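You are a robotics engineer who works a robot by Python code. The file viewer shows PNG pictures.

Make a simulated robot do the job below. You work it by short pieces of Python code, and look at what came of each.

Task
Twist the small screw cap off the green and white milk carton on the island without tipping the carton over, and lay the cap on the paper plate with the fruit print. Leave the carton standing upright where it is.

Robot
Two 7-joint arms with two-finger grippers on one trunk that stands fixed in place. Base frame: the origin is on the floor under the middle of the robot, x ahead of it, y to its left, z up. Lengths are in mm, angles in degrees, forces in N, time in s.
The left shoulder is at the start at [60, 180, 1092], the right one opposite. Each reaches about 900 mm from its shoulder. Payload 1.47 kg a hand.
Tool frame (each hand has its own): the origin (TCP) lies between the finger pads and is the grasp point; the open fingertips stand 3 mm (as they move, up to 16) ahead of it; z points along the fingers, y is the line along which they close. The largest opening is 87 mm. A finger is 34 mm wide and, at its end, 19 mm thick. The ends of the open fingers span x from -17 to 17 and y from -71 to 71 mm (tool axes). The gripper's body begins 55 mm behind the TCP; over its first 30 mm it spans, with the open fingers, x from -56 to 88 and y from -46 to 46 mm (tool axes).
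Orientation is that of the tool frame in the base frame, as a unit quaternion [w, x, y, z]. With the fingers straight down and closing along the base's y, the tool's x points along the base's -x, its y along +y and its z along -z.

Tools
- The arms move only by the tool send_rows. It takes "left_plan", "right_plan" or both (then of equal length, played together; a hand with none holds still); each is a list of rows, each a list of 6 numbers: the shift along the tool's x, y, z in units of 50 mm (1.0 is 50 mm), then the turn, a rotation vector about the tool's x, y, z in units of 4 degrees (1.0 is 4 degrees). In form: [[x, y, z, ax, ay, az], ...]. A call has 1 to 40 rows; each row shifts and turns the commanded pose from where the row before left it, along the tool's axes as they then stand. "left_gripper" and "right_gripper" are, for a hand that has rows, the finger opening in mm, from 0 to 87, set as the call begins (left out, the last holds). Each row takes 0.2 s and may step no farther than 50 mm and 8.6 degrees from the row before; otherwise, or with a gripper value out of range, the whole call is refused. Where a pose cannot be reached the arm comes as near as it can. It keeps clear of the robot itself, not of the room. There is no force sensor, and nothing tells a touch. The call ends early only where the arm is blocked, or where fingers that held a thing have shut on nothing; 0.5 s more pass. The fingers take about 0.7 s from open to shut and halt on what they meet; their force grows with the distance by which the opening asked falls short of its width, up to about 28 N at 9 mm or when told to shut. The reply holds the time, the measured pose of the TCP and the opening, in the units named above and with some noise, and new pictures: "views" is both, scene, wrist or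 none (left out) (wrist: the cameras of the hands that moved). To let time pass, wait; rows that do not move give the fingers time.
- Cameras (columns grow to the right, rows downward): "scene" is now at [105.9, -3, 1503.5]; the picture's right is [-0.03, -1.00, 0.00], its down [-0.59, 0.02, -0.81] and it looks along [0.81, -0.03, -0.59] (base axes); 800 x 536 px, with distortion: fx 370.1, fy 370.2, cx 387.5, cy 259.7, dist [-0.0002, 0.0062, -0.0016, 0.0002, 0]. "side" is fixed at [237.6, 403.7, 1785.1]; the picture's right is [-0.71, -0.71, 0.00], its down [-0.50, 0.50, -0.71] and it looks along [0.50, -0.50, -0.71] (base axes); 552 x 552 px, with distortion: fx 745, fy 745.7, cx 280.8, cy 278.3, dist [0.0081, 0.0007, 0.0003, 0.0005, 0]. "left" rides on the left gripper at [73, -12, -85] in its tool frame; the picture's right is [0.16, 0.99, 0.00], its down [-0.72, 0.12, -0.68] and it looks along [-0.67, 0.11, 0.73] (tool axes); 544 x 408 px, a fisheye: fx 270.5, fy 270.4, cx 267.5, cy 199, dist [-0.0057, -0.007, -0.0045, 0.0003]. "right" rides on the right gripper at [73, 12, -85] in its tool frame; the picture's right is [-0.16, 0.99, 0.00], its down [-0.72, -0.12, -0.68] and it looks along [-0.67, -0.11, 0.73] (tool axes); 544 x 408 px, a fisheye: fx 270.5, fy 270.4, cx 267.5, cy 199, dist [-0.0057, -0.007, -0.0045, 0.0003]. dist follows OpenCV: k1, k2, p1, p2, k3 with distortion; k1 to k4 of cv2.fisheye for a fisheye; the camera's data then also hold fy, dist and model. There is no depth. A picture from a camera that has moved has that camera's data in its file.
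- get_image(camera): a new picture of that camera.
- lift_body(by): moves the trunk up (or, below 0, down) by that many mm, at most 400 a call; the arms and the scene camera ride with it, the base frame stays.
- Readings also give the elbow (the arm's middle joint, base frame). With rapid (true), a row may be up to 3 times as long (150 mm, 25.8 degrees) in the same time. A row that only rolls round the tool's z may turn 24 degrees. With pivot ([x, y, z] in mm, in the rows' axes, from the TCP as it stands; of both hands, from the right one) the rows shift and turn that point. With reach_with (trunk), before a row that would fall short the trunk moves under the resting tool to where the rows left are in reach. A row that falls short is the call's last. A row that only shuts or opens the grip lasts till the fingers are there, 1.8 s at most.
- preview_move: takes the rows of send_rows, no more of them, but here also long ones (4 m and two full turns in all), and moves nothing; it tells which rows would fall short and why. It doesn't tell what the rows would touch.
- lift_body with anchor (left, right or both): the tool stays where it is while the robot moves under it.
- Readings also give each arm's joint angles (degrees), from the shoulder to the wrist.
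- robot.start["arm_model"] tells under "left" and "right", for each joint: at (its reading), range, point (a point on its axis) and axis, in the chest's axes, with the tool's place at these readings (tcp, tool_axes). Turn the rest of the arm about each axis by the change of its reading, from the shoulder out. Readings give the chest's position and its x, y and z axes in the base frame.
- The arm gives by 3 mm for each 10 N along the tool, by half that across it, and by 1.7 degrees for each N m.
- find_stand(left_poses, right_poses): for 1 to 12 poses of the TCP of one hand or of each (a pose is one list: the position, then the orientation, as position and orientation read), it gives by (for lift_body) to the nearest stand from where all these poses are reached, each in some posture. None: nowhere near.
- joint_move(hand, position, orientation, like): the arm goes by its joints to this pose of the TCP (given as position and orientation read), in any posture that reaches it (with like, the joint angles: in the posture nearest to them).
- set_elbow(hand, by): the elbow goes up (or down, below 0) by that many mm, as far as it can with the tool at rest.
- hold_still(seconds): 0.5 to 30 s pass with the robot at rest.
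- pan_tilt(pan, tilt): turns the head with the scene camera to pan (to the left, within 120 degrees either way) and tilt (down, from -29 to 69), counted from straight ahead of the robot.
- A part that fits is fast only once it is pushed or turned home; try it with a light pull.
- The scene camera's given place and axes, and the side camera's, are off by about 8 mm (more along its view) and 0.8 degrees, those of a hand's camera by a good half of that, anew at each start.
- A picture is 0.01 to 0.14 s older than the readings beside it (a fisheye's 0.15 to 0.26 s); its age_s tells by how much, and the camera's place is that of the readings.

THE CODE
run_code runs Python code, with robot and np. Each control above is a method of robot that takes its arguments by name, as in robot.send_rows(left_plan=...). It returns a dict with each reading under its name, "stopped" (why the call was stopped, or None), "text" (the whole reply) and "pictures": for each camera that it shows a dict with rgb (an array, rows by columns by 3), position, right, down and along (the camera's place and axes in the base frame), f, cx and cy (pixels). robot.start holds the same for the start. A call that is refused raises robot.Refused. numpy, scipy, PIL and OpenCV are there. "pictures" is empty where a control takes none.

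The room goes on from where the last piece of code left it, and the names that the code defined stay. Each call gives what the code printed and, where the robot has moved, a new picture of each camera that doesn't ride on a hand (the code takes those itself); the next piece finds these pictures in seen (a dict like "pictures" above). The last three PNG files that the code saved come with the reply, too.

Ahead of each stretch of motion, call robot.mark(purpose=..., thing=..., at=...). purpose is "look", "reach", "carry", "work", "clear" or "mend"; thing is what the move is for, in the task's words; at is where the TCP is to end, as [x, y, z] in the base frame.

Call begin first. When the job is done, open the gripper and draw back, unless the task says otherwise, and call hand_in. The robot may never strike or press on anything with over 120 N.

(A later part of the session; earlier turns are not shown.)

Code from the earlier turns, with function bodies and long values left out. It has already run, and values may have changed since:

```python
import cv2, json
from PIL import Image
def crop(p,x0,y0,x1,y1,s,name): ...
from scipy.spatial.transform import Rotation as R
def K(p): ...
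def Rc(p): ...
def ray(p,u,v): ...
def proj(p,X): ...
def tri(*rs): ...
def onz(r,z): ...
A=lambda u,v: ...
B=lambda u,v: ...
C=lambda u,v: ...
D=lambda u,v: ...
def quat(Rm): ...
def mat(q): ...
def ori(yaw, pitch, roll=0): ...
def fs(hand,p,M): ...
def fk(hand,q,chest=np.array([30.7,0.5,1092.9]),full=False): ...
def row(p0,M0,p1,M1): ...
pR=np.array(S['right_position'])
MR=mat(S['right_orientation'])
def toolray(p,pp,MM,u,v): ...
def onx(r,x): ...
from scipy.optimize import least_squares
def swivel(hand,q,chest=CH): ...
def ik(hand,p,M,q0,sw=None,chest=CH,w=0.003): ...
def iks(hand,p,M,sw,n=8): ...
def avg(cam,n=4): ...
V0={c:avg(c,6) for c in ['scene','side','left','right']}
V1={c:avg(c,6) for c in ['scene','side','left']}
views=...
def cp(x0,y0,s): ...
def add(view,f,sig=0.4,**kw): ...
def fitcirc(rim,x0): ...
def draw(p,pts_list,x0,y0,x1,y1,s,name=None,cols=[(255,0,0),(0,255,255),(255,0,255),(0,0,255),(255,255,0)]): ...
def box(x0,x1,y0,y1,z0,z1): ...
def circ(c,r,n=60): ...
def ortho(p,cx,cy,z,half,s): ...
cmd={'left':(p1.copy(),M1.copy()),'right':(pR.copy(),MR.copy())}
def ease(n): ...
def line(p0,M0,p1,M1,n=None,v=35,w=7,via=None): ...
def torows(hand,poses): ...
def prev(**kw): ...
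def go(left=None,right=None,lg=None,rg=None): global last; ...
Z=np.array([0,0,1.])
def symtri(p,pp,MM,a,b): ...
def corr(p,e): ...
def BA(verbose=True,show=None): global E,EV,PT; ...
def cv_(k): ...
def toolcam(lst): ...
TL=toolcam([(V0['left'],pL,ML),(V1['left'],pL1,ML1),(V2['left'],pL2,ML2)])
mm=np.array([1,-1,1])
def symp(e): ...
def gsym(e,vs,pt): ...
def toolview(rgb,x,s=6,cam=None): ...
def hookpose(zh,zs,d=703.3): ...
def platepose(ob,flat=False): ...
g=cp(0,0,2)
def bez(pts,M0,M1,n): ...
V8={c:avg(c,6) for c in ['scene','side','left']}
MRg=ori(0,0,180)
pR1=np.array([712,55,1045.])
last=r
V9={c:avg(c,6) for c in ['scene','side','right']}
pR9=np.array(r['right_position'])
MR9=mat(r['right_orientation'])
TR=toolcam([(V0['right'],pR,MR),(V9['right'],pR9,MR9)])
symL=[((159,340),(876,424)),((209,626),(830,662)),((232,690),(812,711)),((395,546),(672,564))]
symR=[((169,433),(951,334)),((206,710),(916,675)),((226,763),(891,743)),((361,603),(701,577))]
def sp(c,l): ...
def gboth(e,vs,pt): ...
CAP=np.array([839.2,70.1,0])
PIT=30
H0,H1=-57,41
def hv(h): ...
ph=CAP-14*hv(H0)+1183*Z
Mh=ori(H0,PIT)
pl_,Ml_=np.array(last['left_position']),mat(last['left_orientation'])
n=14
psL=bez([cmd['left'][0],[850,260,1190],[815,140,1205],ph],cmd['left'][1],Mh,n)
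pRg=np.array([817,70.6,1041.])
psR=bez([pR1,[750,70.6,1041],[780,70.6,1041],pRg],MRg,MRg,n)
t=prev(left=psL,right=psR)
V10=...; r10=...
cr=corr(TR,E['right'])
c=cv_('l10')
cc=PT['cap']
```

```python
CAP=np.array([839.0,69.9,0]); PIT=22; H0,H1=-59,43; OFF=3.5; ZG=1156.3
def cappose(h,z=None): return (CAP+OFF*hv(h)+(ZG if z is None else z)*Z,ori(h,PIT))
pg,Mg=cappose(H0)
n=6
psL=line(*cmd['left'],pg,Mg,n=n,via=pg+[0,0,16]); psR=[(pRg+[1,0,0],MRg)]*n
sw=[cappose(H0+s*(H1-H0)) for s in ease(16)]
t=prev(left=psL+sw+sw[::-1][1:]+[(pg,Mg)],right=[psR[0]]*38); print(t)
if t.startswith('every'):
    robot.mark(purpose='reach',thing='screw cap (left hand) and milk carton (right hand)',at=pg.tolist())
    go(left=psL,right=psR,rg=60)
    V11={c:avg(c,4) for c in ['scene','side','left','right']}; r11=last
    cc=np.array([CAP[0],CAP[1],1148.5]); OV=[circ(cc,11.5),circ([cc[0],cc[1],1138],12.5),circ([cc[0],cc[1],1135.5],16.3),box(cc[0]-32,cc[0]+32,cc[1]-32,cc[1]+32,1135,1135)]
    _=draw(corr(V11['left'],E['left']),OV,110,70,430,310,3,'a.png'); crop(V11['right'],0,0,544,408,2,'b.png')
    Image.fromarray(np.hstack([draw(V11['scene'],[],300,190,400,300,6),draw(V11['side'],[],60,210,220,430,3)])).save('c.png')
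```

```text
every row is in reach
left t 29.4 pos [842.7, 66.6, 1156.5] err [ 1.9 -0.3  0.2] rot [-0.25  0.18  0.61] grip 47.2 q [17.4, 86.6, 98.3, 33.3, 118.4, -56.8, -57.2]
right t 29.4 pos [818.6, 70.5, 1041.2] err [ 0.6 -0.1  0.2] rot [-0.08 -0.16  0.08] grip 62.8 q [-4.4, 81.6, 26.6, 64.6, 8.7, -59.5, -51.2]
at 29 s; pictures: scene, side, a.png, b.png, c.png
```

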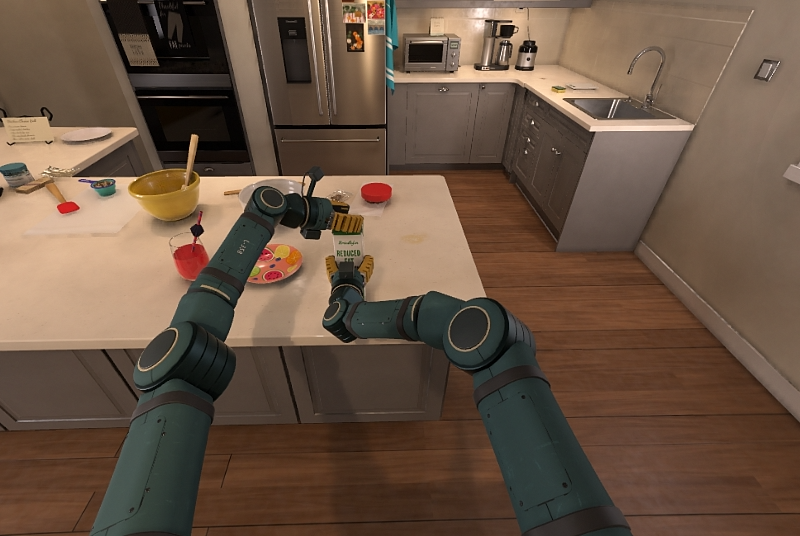

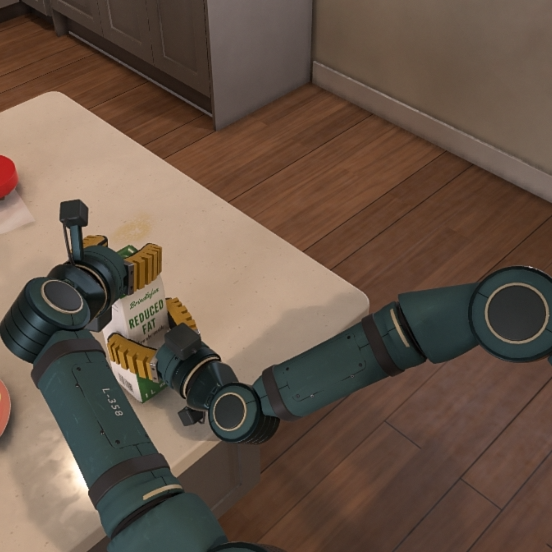

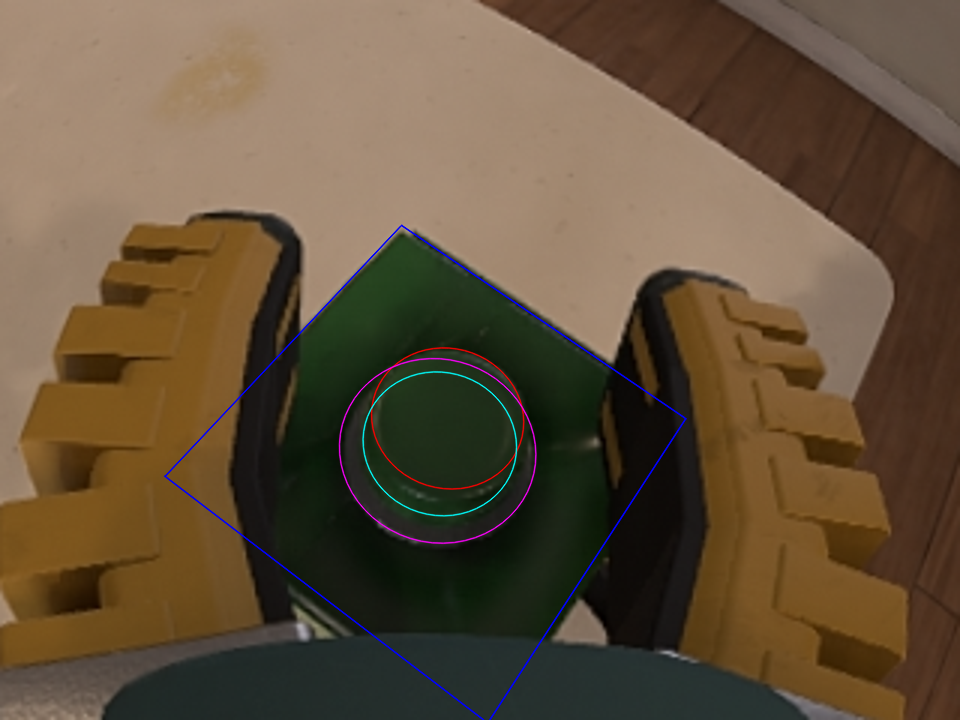

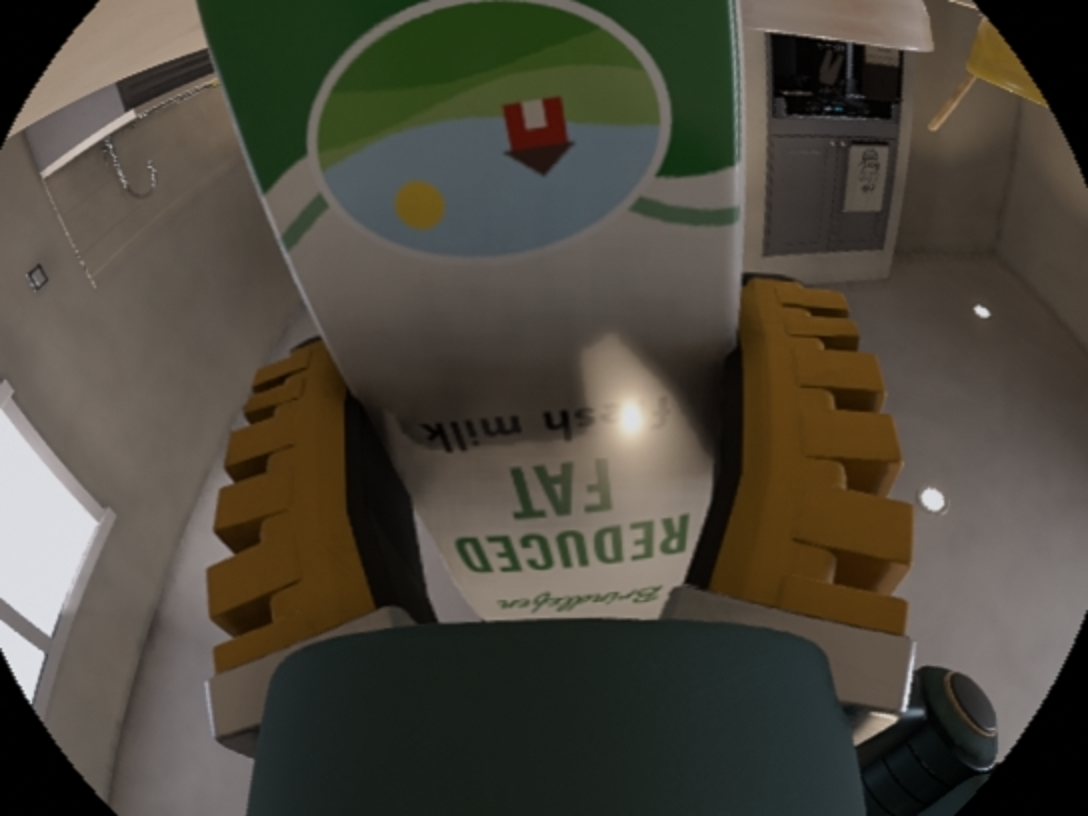

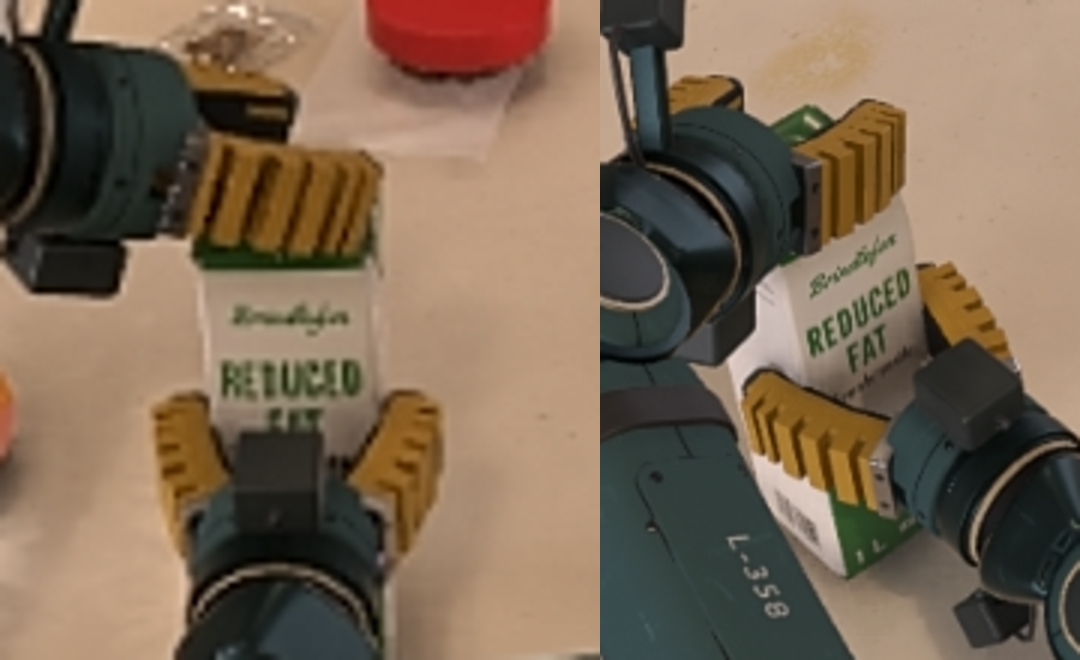

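```python
def tcp_from(p,T):
    M=Rc(p)@np.linalg.inv(Rc(T)); return p['position']-M@T['position'],M
print(tcp_from(V11['left'],TL)[0],pg)
robot.mark(purpose='work',thing='screw cap: pinch it, carton held by the other hand',at=pg.tolist())
pgc=pg+[-0.7,-0.3,0]
go(left=[(pgc,Mg)]*4,right=[cmd['right']]*4,lg=13,rg=56)
def gam(im,gm=0.6): return (255*(im/255.)**gm).astype(np.uint8)
def look(n=4):
    V={c:avg(c,n) for c in ['scene','side','left','right']}
    cl=corr(V['left'],E['left'])
    Image.fromarray(np.hstack([gam(draw(cl,[],185,130,345,290,4)),gam(draw(cl,OV,185,130,345,290,4))])).save('a.png')
    Image.fromarray(np.hstack([draw(V['scene'],[],300,190,400,300,6),draw(V['side'],[],60,210,220,430,3)])).save('c.png')
    Image.fromarray(np.hstack([V['left']['rgb'],V['right']['rgb']])).save('b.png')
    print('tcp',tcp_from(V['left'],TL)[0])
    return V
V12=look()
```

```text
[ 840.4    66.81 1157.33] [ 840.8   66.9 1156.3]
left t 31.0 pos [841.6, 67.6, 1157.6] err [1.5 1.  1.3] rot [-0.32  0.11  0.86] grip 22.9 q [17.5, 86.6, 98.3, 33.6, 118.3, -56.6, -56.9]
right t 31.0 pos [817.5, 70.5, 1040.6] err [-0.5 -0.1 -0.4] rot [-0.08 -0.16 -0.08] grip 61.5 q [-4.4, 81.6, 26.6, 64.8, 8.8, -59.7, -51.2]
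tcp [ 841.16   66.24 1158.03]
at 31 s; pictures: scene, side, a.png, c.png, b.png
```

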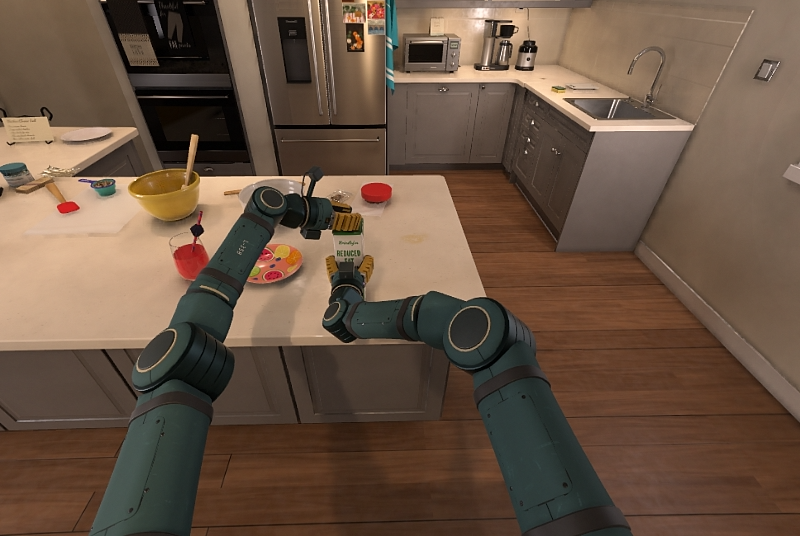

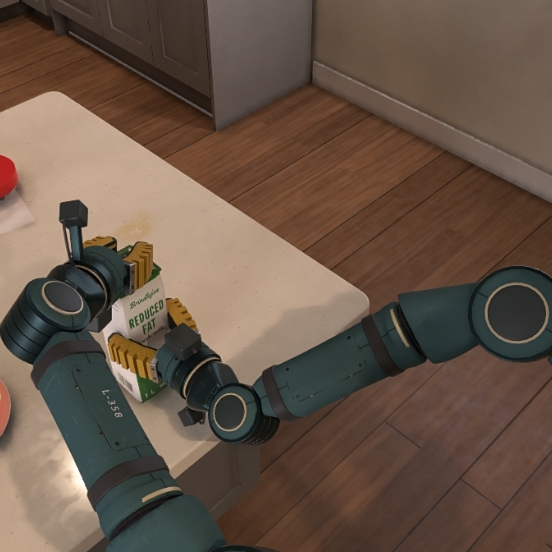

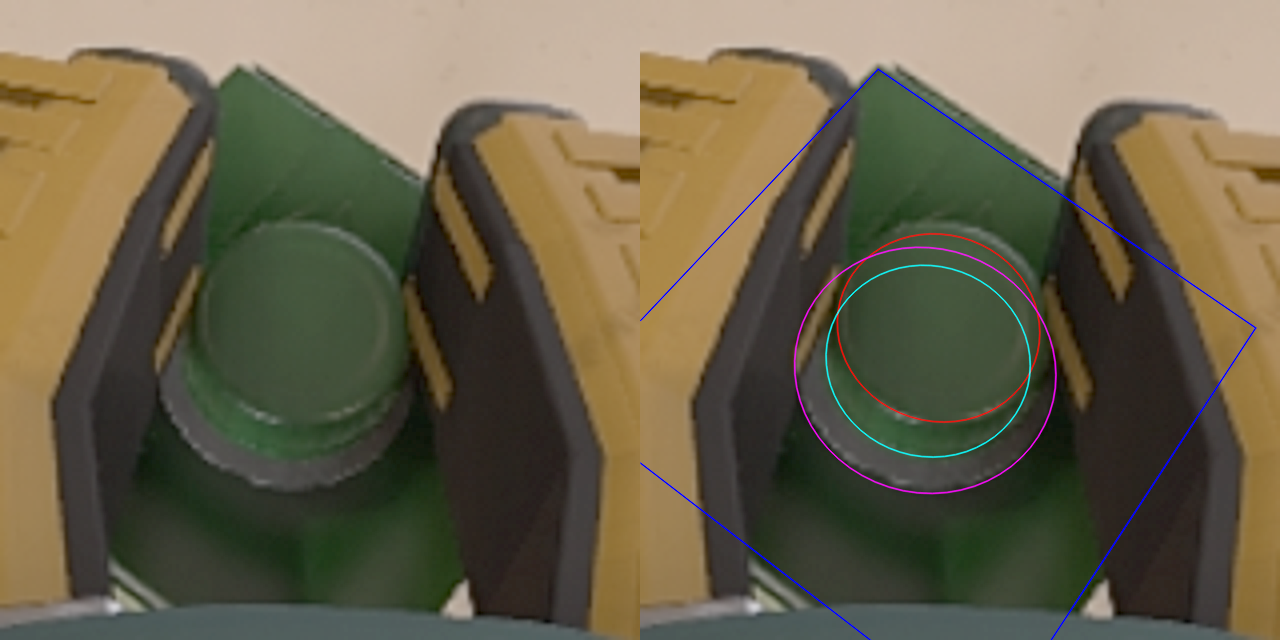

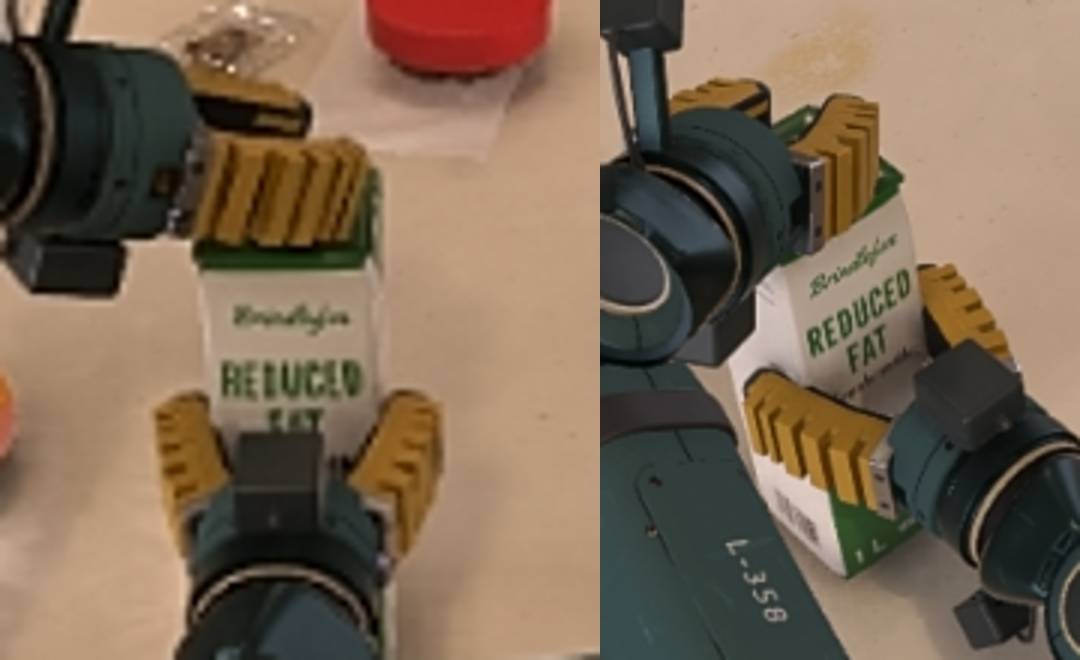

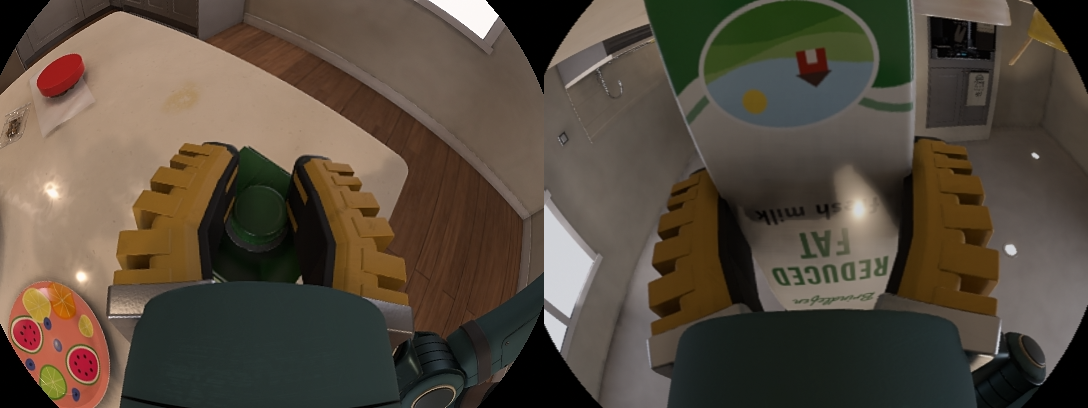

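```python
robot.mark(purpose='work',thing='screw cap: twist counter-clockwise',at=cappose(H1)[0].tolist())
HA=H0+24
go(left=[cappose(H0+s*24,ZG+0.2*s) for s in ease(6)])
V13=look()
```

```text
left t 32.6 pos [842.3, 69.4, 1157.7] err [0.43 1.51 1.2 ] rot [-0.05 -0.16 -0.39] grip 22.9 q [26.7, 78.5, 78.9, 61.8, 93.0, -28.9, -4.7]
tcp [ 841.6    69.18 1157.76]
at 33 s; pictures: scene, side, a.png, c.png, b.png
```

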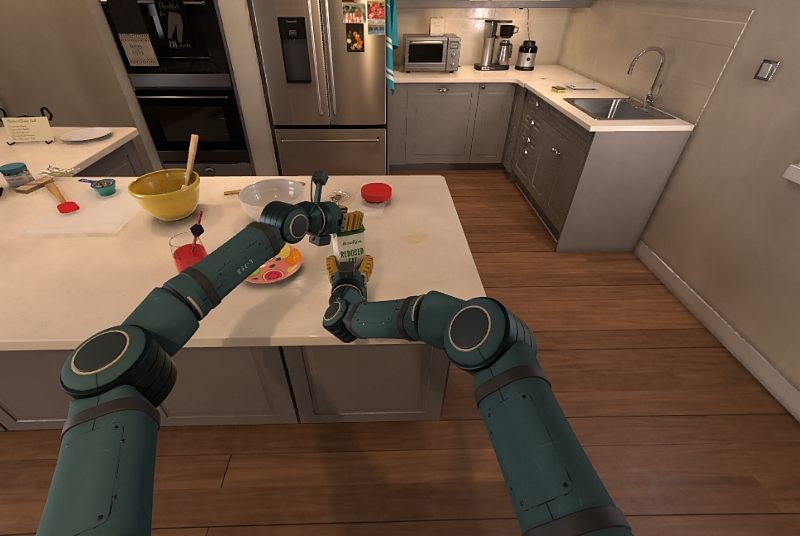

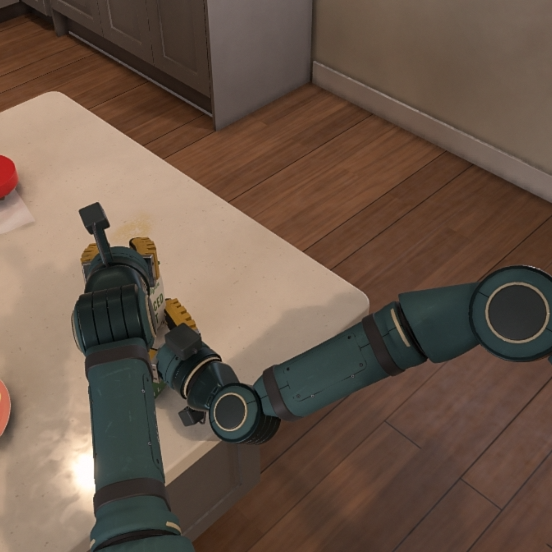

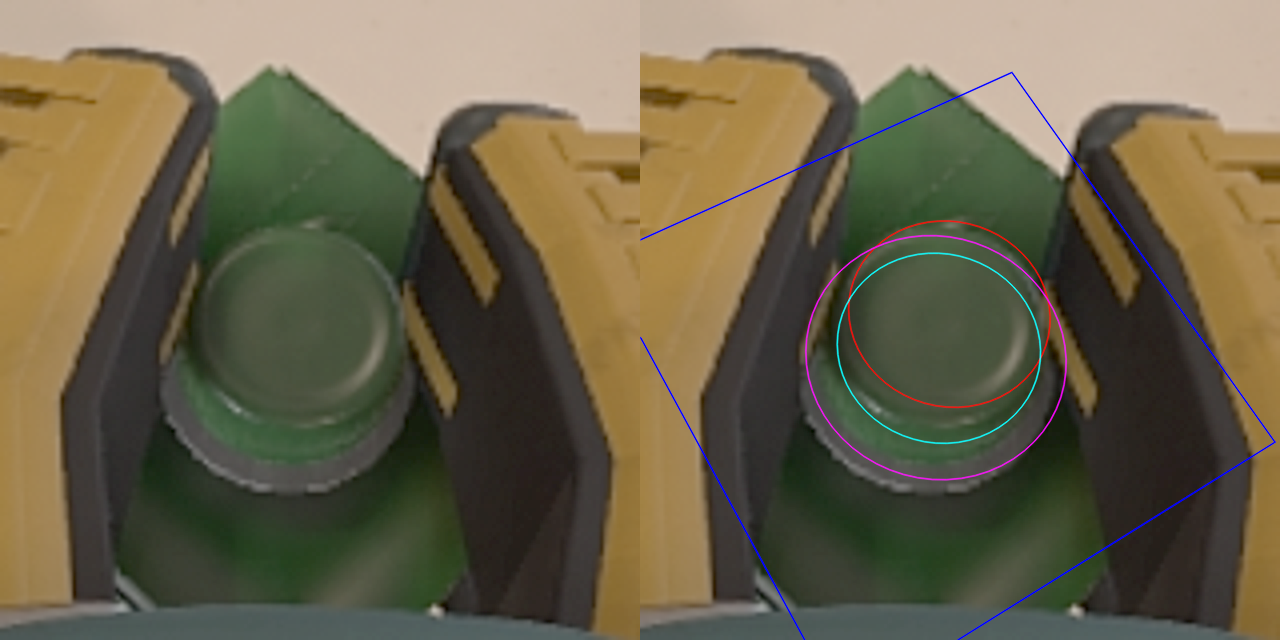

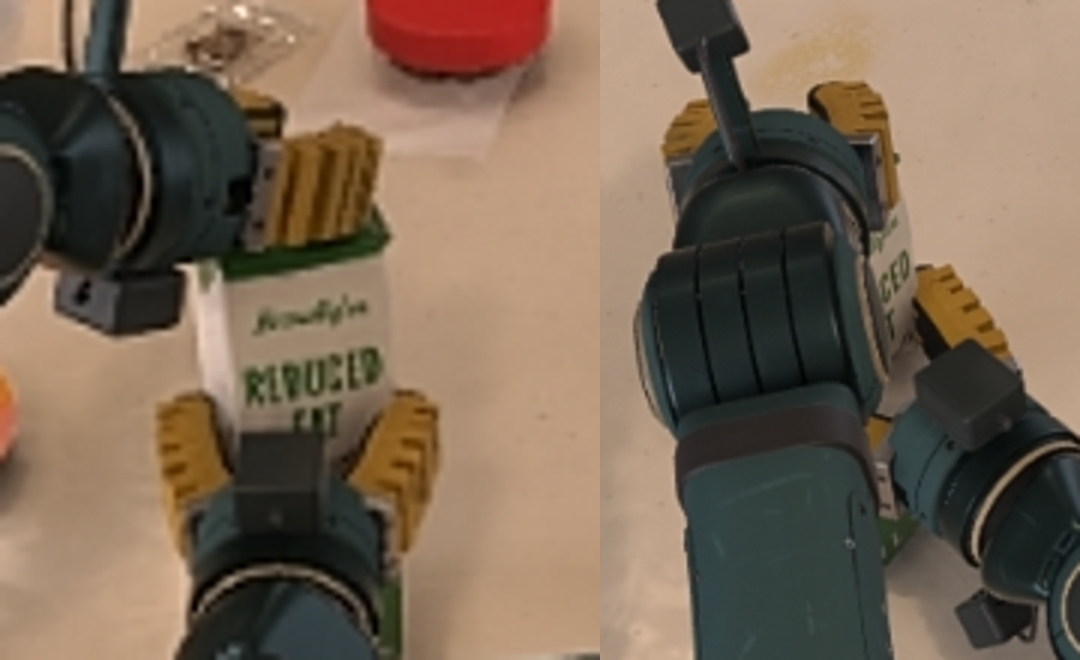

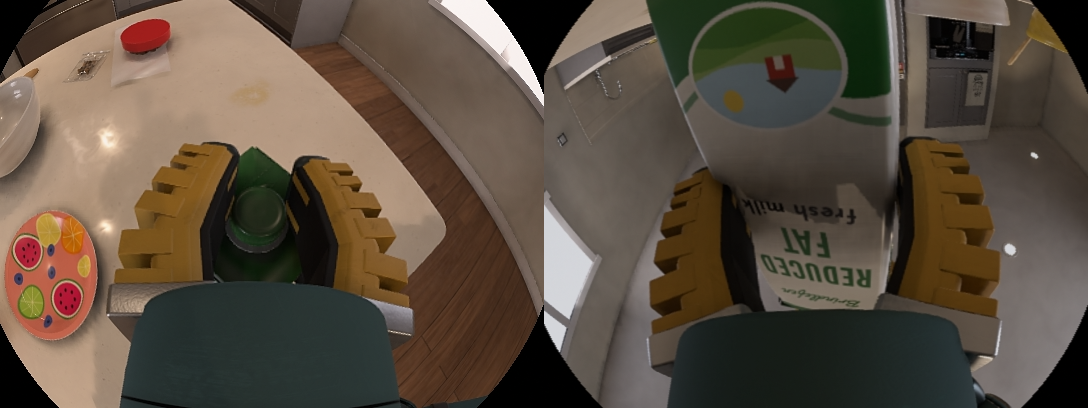

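```python
print(last['text'])
cr=corr(TR,E['right'])
Image.fromarray(np.vstack([gam(toolview(V12['right']['rgb'],14,cam=cr)),gam(toolview(V13['right']['rgb'],14,cam=cr))])).save('a.png')
Image.fromarray(gam(draw(V13['right'],[],80,0,480,340,3))).save('b.png')
f=cp(185,130,4)
for V,uv,fl in [(V12,(240,66),(288,368)),(V13,(272,68),(290,370))]:
    c=corr(V['left'],E['left']); X=onz(ray(c,*f(*uv)),1135); F=onz(ray(c,*f(*fl)),1135.5); print(X,F,np.degrees(np.arctan2(*(X-F)[1::-1])))
```

```text
t: 32.6
left_position: [842.3, 69.4, 1157.7]
left_orientation: [0.17, 0.789, -0.252, 0.534]
left_grip_width: 22.9
left_joint angles: [26.7, 78.5, 78.9, 61.8, 93.0, -28.9, -4.7]
left_elbow: [397.0, 322.1, 1189.0]
right_position: [817.4, 70.5, 1040.5]
right_orientation: [0.708, -0.001, 0.707, 0.0]
right_grip_width: 59.3
right_joint angles: [-4.3, 81.5, 26.6, 64.9, 8.7, -59.6, -51.2]
right_elbow: [422.8, -144.6, 1205.1]
left joints allow a turn about the tool's z of: [170.0, -210.0]
trunk travel left (down, up): [-172.0, 58.0]
chest position: [31.0, 0.9, 1172.1]
chest axes: [[1.0, 0.0, 0.0002], [0.0, 1.0, -0.0001], [-0.0002, 0.0001, 1.0]]
head pan, tilt: [-1.8, 36.0]
[ 871.04   37.29 1135.  ] [ 838.59   70.13 1135.5 ] -45.340781969774135
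[ 877.98   50.54 1135.  ] [ 837.38   71.92 1135.5 ] -27.76120607052652
at 33 s; pictures: a.png, b.png
```

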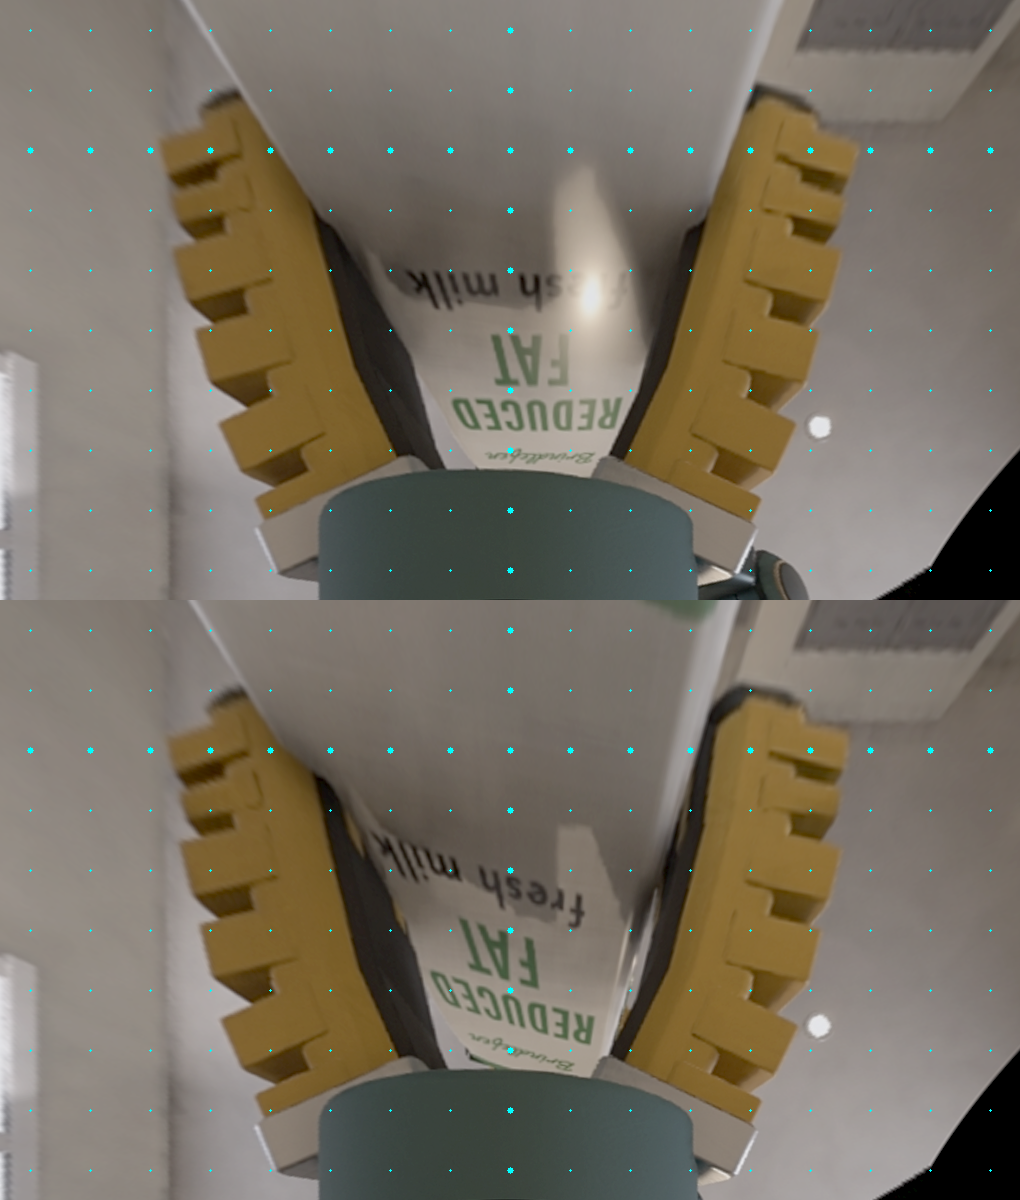

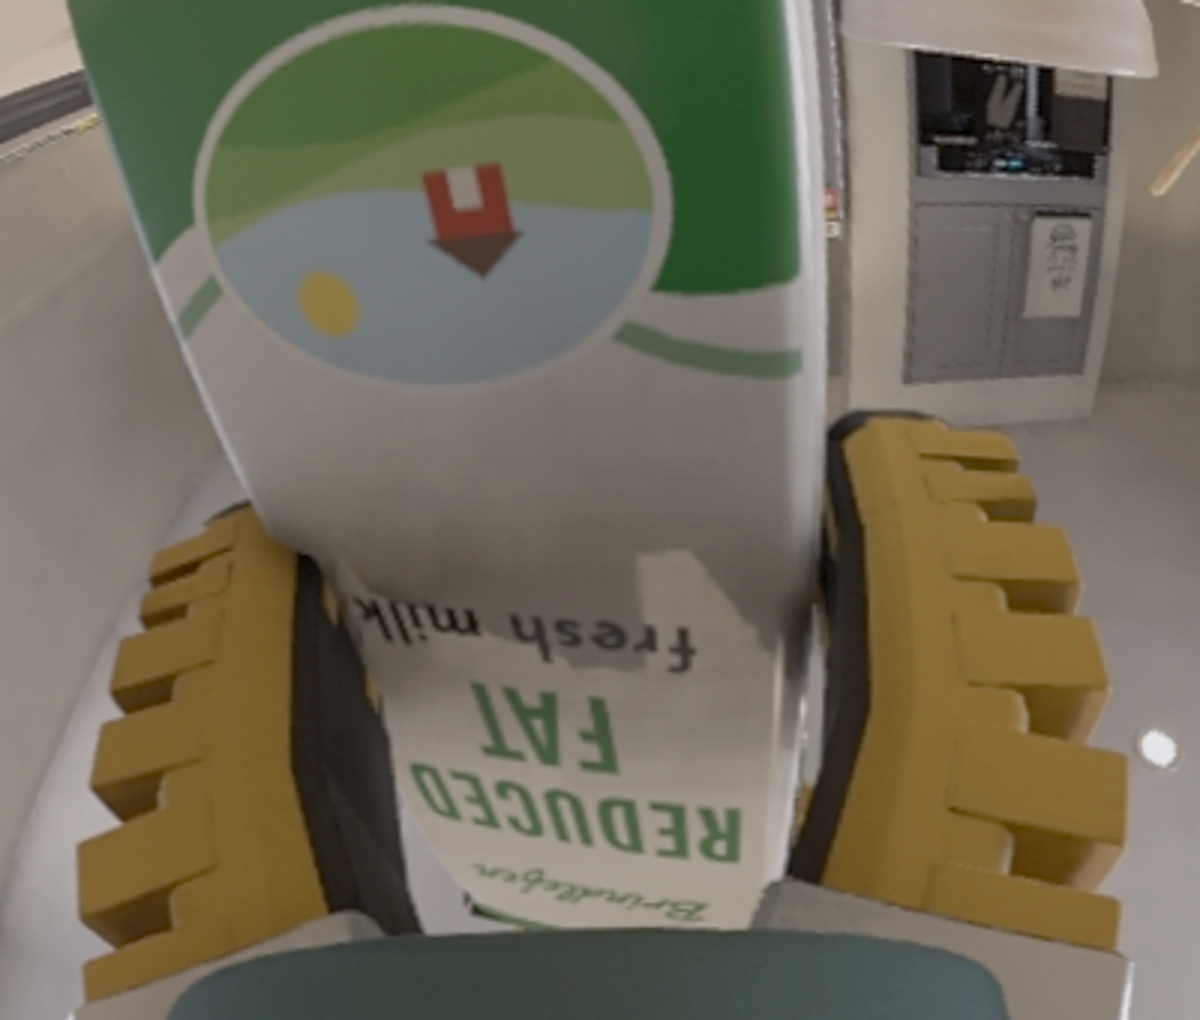

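```python
def face_img(c,Rm=np.eye(3),t=np.zeros(3),s=5):
    ys=np.arange(108,32,-1/s); zs=np.arange(1135,960,-1/s); ZZ,YY=np.meshgrid(zs,ys,indexing='ij')
    XX=805.2+2.2*((YY-70.4)/32)**2
    X=np.c_[XX.ravel(),YY.ravel(),ZZ.ravel()]; X=(X-C0)@Rm.T+C0+t
    uv=proj(c,X).reshape(*ZZ.shape,2).astype(np.float32); return cv2.remap(c['rgb'],uv[...,0],uv[...,1],cv2.INTER_CUBIC)
C0=np.array([839.2,70.2,915.])
def onface(r):
    X=onx(r,806)
    for i in range(3): X=onx(r,805.2+2.2*((X[1]-70.4)/32)**2)
    return X
ref={'sun':(419.5,205.5),'roof':(541,177),'hL':(732,165),'hR':(265,195),'Tt':(513,517),'Ft':(610,503),'Rt':(684,550),'Dt':(466,571),'bb':(557,98)}
CP={k:onface(ray(cv_('r10'),*g(*uv))) for k,uv in ref.items()}
CP['tBR']=np.array([871.3,37.3,1135]); CP['fl']=np.array([838.9,70.1,1135.5])
def cpose(ob):
    def f_(x):
        Rm=R.from_rotvec(np.radians([x[3],x[4],0])).as_matrix()@R.from_euler('z',x[5],degrees=True).as_matrix()
        return np.concatenate([proj(c,C0+x[:3]+Rm@(CP[n]-C0))[0]-uv for c,n,uv in ob])
    s=least_squares(f_,np.zeros(6)); return s.x,s.fun.std()
f3=cp(80,0,3); c=corr(V13['right'],E['right']); cl=corr(V13['left'],E['left'])
ob=[(c,n,np.array(f3(*uv))) for n,uv in {'sun':(328,304),'roof':(483,279),'hL':(798,273),'hR':(160,262),'Tt':(477,750),'Ft':(672,770),'Rt':(738,860),'Dt':(428,812),'bb':(498,163)}.items()]
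print(cpose(ob))
print(cpose(ob+[(cl,'tBR',np.array(f(272,68))),(cl,'fl',np.array(f(290,370)))]))
Image.fromarray(np.hstack([draw(V12['scene'],[],315,205,385,315,8),draw(V13['scene'],[],315,205,385,315,8)])).save('a.png')
Image.fromarray(np.hstack([draw(V12['side'],[],120,300,210,415,6),draw(V13['side'],[],120,300,210,415,6)])).save('b.png')
```

```text
(array([ 0.31,  1.9 , -0.5 , -0.73,  0.16, 16.46]), np.float64(3.9917439688487057))
(array([ 2.04,  1.94,  0.08, -0.36, -0.65, 15.58]), np.float64(3.795520794738829))
at 33 s; pictures: a.png, b.png
```

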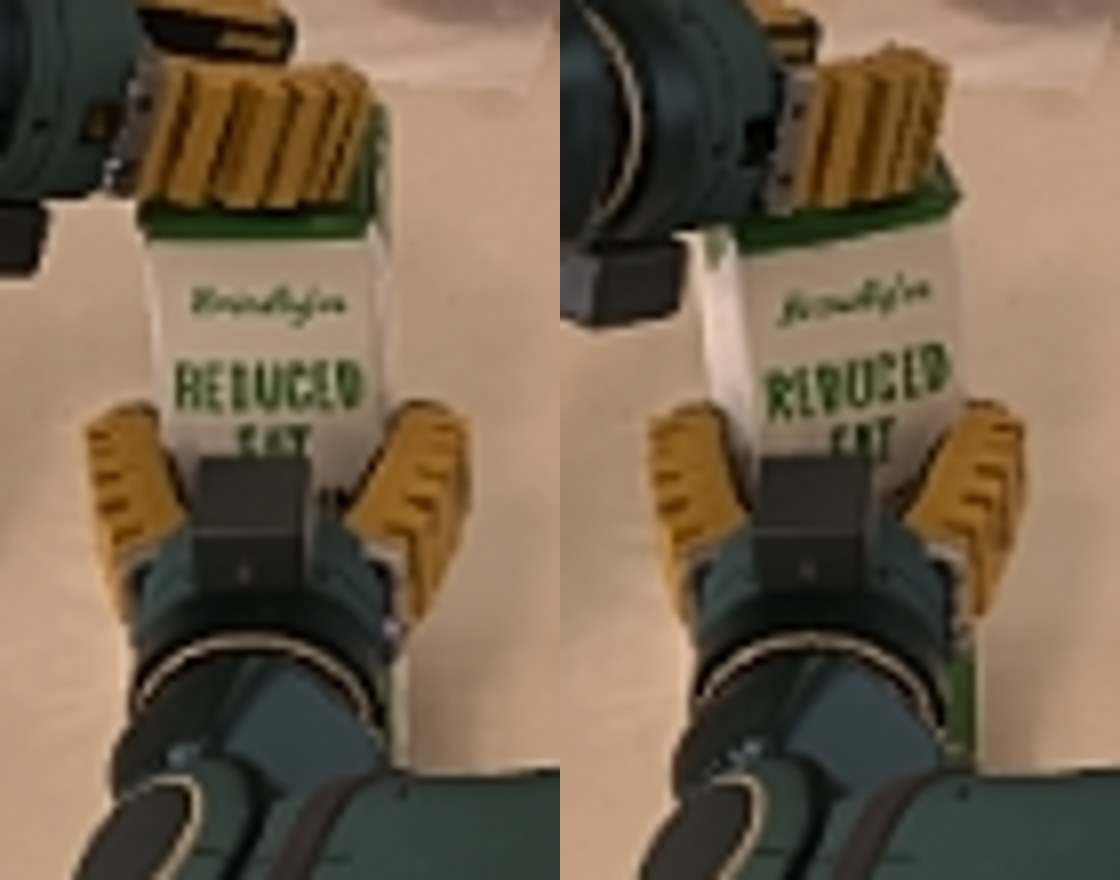

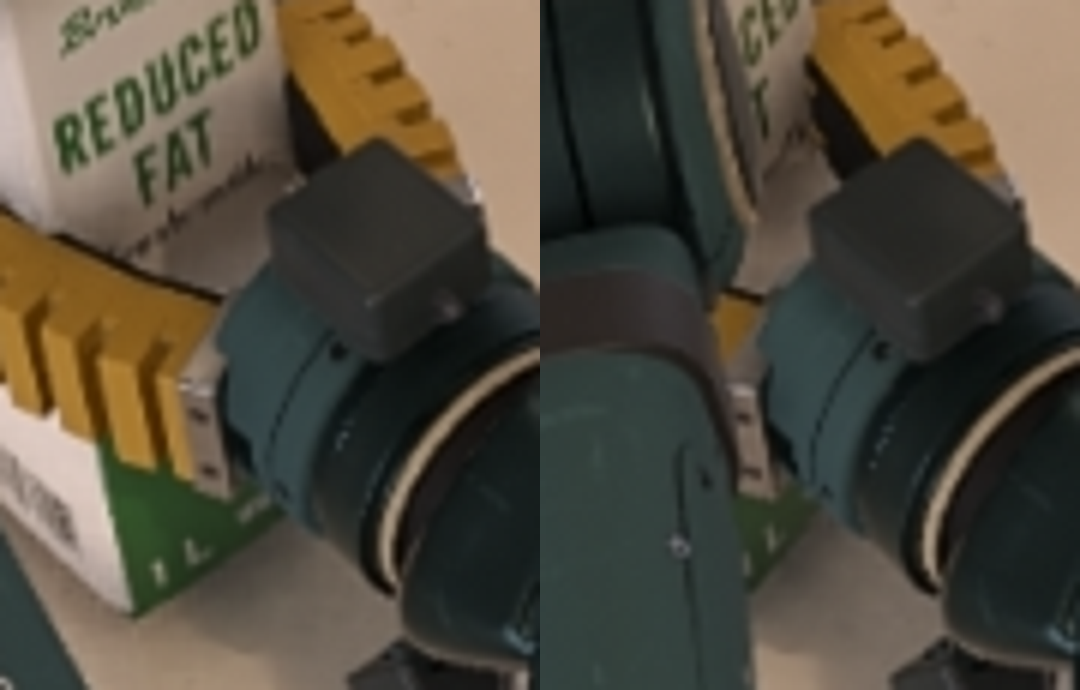

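```python
BETA=7
pRg2=np.array([839.2,70.4,1041])-24.5*hv(BETA)+3.0*hv(BETA+90); MRg2=ori(BETA,0,180); print(pRg2)
for cx_,cy_ in [(808.5,37),(808.5,104)]: print(MRg2.T@(np.array([cx_,cy_,1041])-pRg2))
robot.mark(purpose='mend',thing='milk carton: turn it back and grip it anew',at=pRg2.tolist())
n=7
psL=[cmd['left']]*2+[cappose(HA-s*23,ZG) for s in ease(n-2)]
psR=[cmd['right']]*2+line(*cmd['right'],pRg2,MRg2,n=n-2)
print(prev(left=psL,right=psR))
go(left=psL,right=psR,rg=76)
V14=look()
Image.fromarray(gam(draw(V14['right'],[],80,0,480,340,3))).save('b.png')
```

```text
[ 814.52   70.39 1041.  ]
[  0.   -32.41 -10.04]
[-0.   34.09 -1.88]
every row is in reach
left t 35.0 pos [840.7, 68.4, 1159.2] err [-0.15  1.47  2.9 ] rot [-0.59  0.29  0.4 ] grip 21.7 q [18.1, 86.6, 98.4, 35.0, 117.3, -55.7, -55.2]
right t 35.0 pos [814.3, 70.1, 1041.4] err [-0.22 -0.29  0.4 ] rot [-0.08 -0.    0.05] grip 76.7 q [-2.1, 79.3, 25.9, 68.5, 1.9, -54.6, -46.5]
tcp [ 841.32   67.64 1158.36]
at 35 s; pictures: scene, side, a.png, c.png, b.png
```

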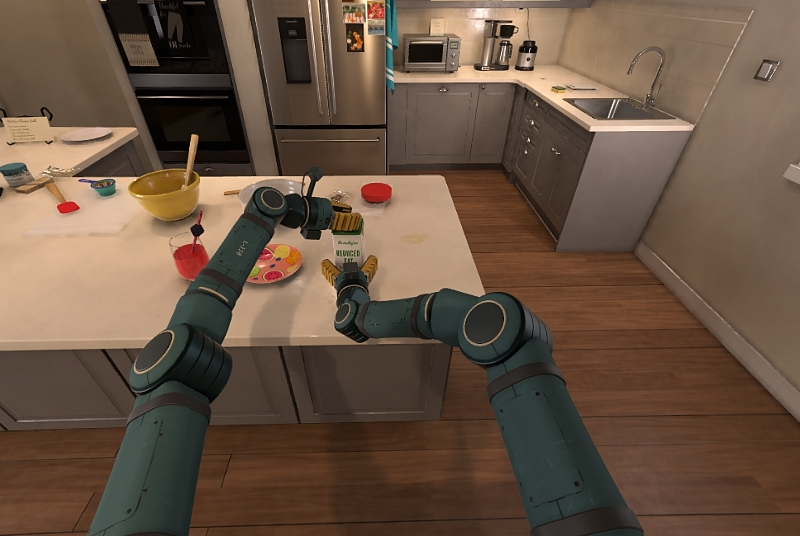

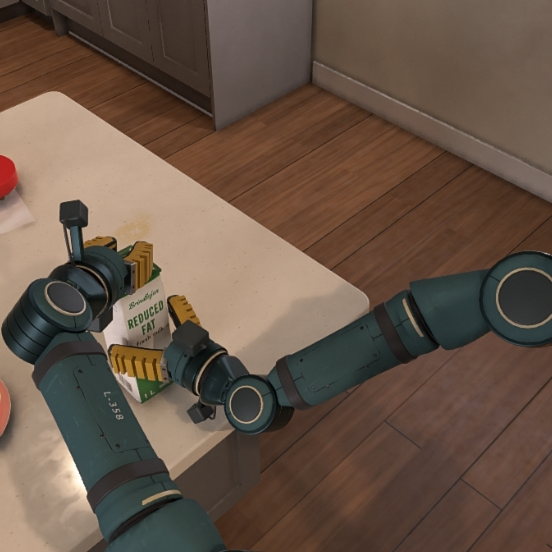

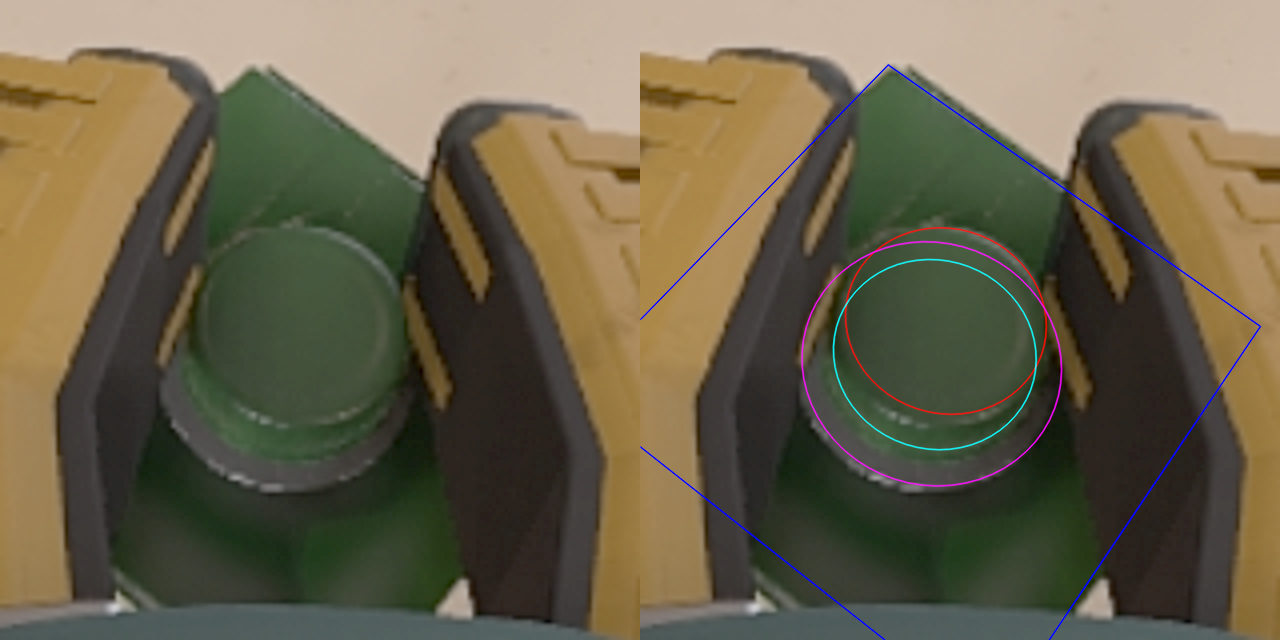

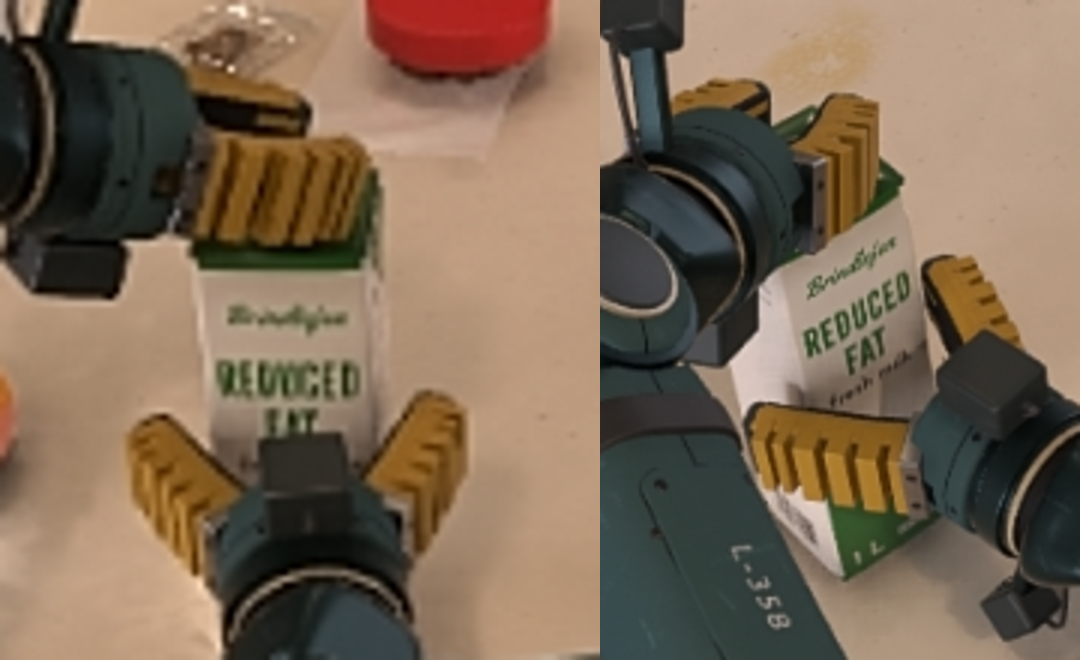

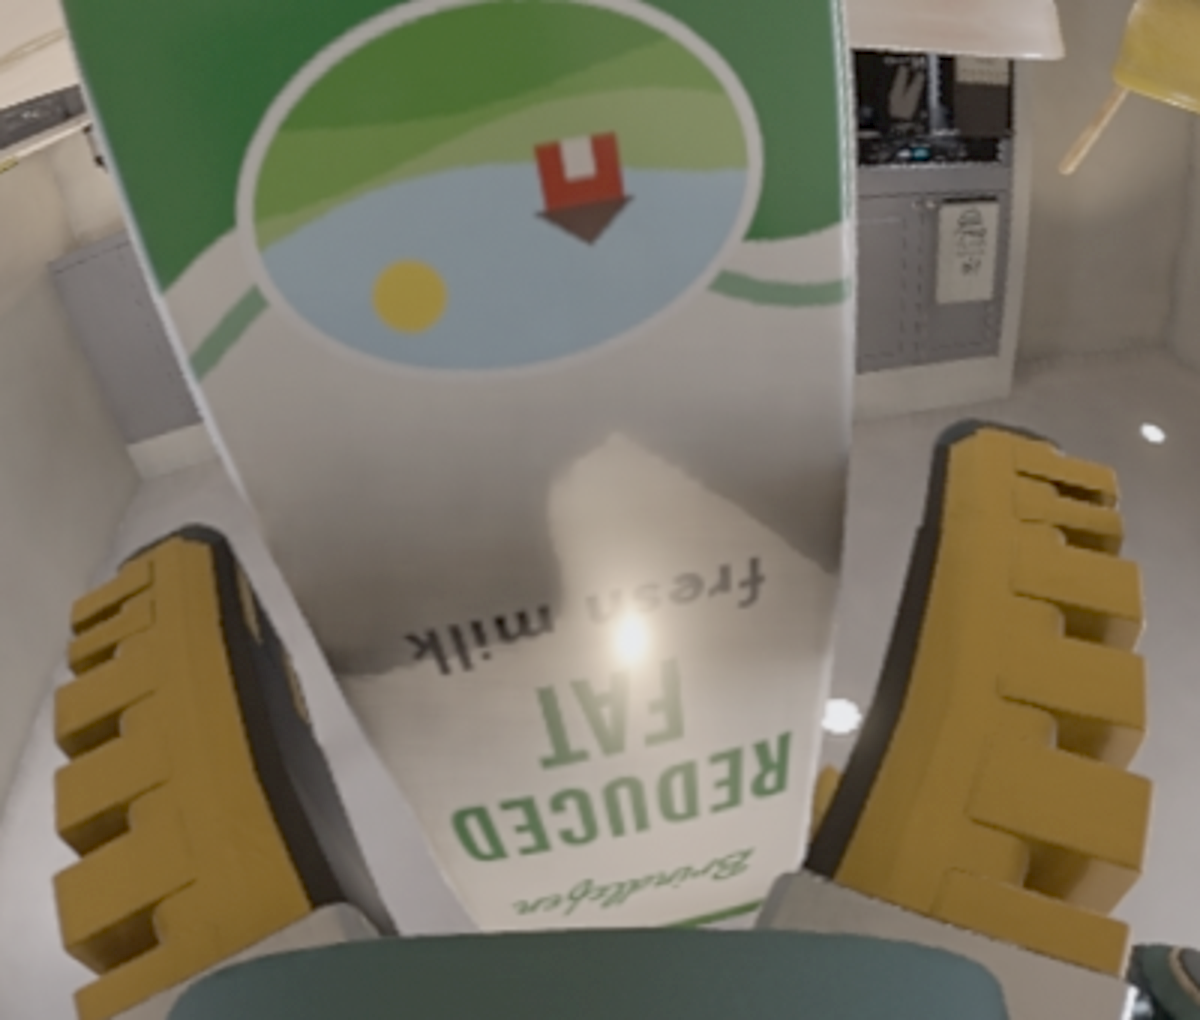

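```python
c=corr(V14['right'],E['right']); cl=corr(V14['left'],E['left'])
ob=[(c,n,np.array(f3(*uv))) for n,uv in {'sun':(409,297),'roof':(590,245),'hL':(842,218),'hR':(165,293),'Tt':(541,768),'Rt':(785,790),'bb':(614,133)}.items()]
x,e=cpose(ob+[(cl,'tBR',np.array(f(252,68))),(cl,'fl',np.array(f(288,370)))]); print(x,e)
def corners(x,p,M):
    Rm=R.from_rotvec(np.radians([x[3],x[4],0])).as_matrix()@R.from_euler('z',x[5],degrees=True).as_matrix()
    return [M.T@(C0+x[:3]+Rm@(np.array([808.5,y,1041])-C0)-p) for y in (37,104)]
print(corners(x,*tcp_from(V14['right'],TR)))
print(onz(ray(cl,*f(288,370)),1135.5))
```

```text
[-0.76  0.02  0.72 -0.36  0.11 -1.29] 0.5638432946866522
[array([ -1.32, -32.16, -10.59]), array([-1.09, 34.1 , -0.62])]
[ 838.55   71.55 1135.5 ]
at 35 s; pictures: none, as the robot has not moved
```

```python
pRg2=pRg2-1.2*hv(BETA); ZG=1157.4; CAP=np.array([838.9,70.0,0])
HB=HA-23
robot.mark(purpose='work',thing='screw cap: twist counter-clockwise, carton held firmly',at=cappose(H1)[0].tolist())
go(left=[cappose(HB)]*3,right=[(pRg2,MRg2)]*3,rg=44)
V15={c:avg(c,2) for c in ['right']}
if last['right_grip_width']>54:
    HA=HB+22
    go(left=[cappose(HB+s*22,ZG+0.2*s) for s in ease(6)])
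V16=look()
Image.fromarray(np.hstack([gam(draw(V['right'],[],80,0,480,340,2)) for V in (V15,V16)])).save('b.png'); print(last['right_grip_width'])
```

```text
left t 35.7 pos [842.3, 69.5, 1158.1] err [1.55 2.47 0.7 ] rot [-0.33 -0.03  0.25] grip 21.7 q [18.2, 86.7, 98.6, 34.8, 117.4, -55.8, -55.9]
right t 35.7 pos [811.8, 68.4, 1041.0] err [-1.53 -1.85  0.  ] rot [-0.24 -0.01  0.05] grip 51.3 q [-1.9, 79.0, 25.8, 69.2, 1.9, -55.1, -46.5]
tcp [ 842.15   68.2  1158.  ]
51.3
at 36 s; pictures: scene, side, a.png, c.png, b.png
```

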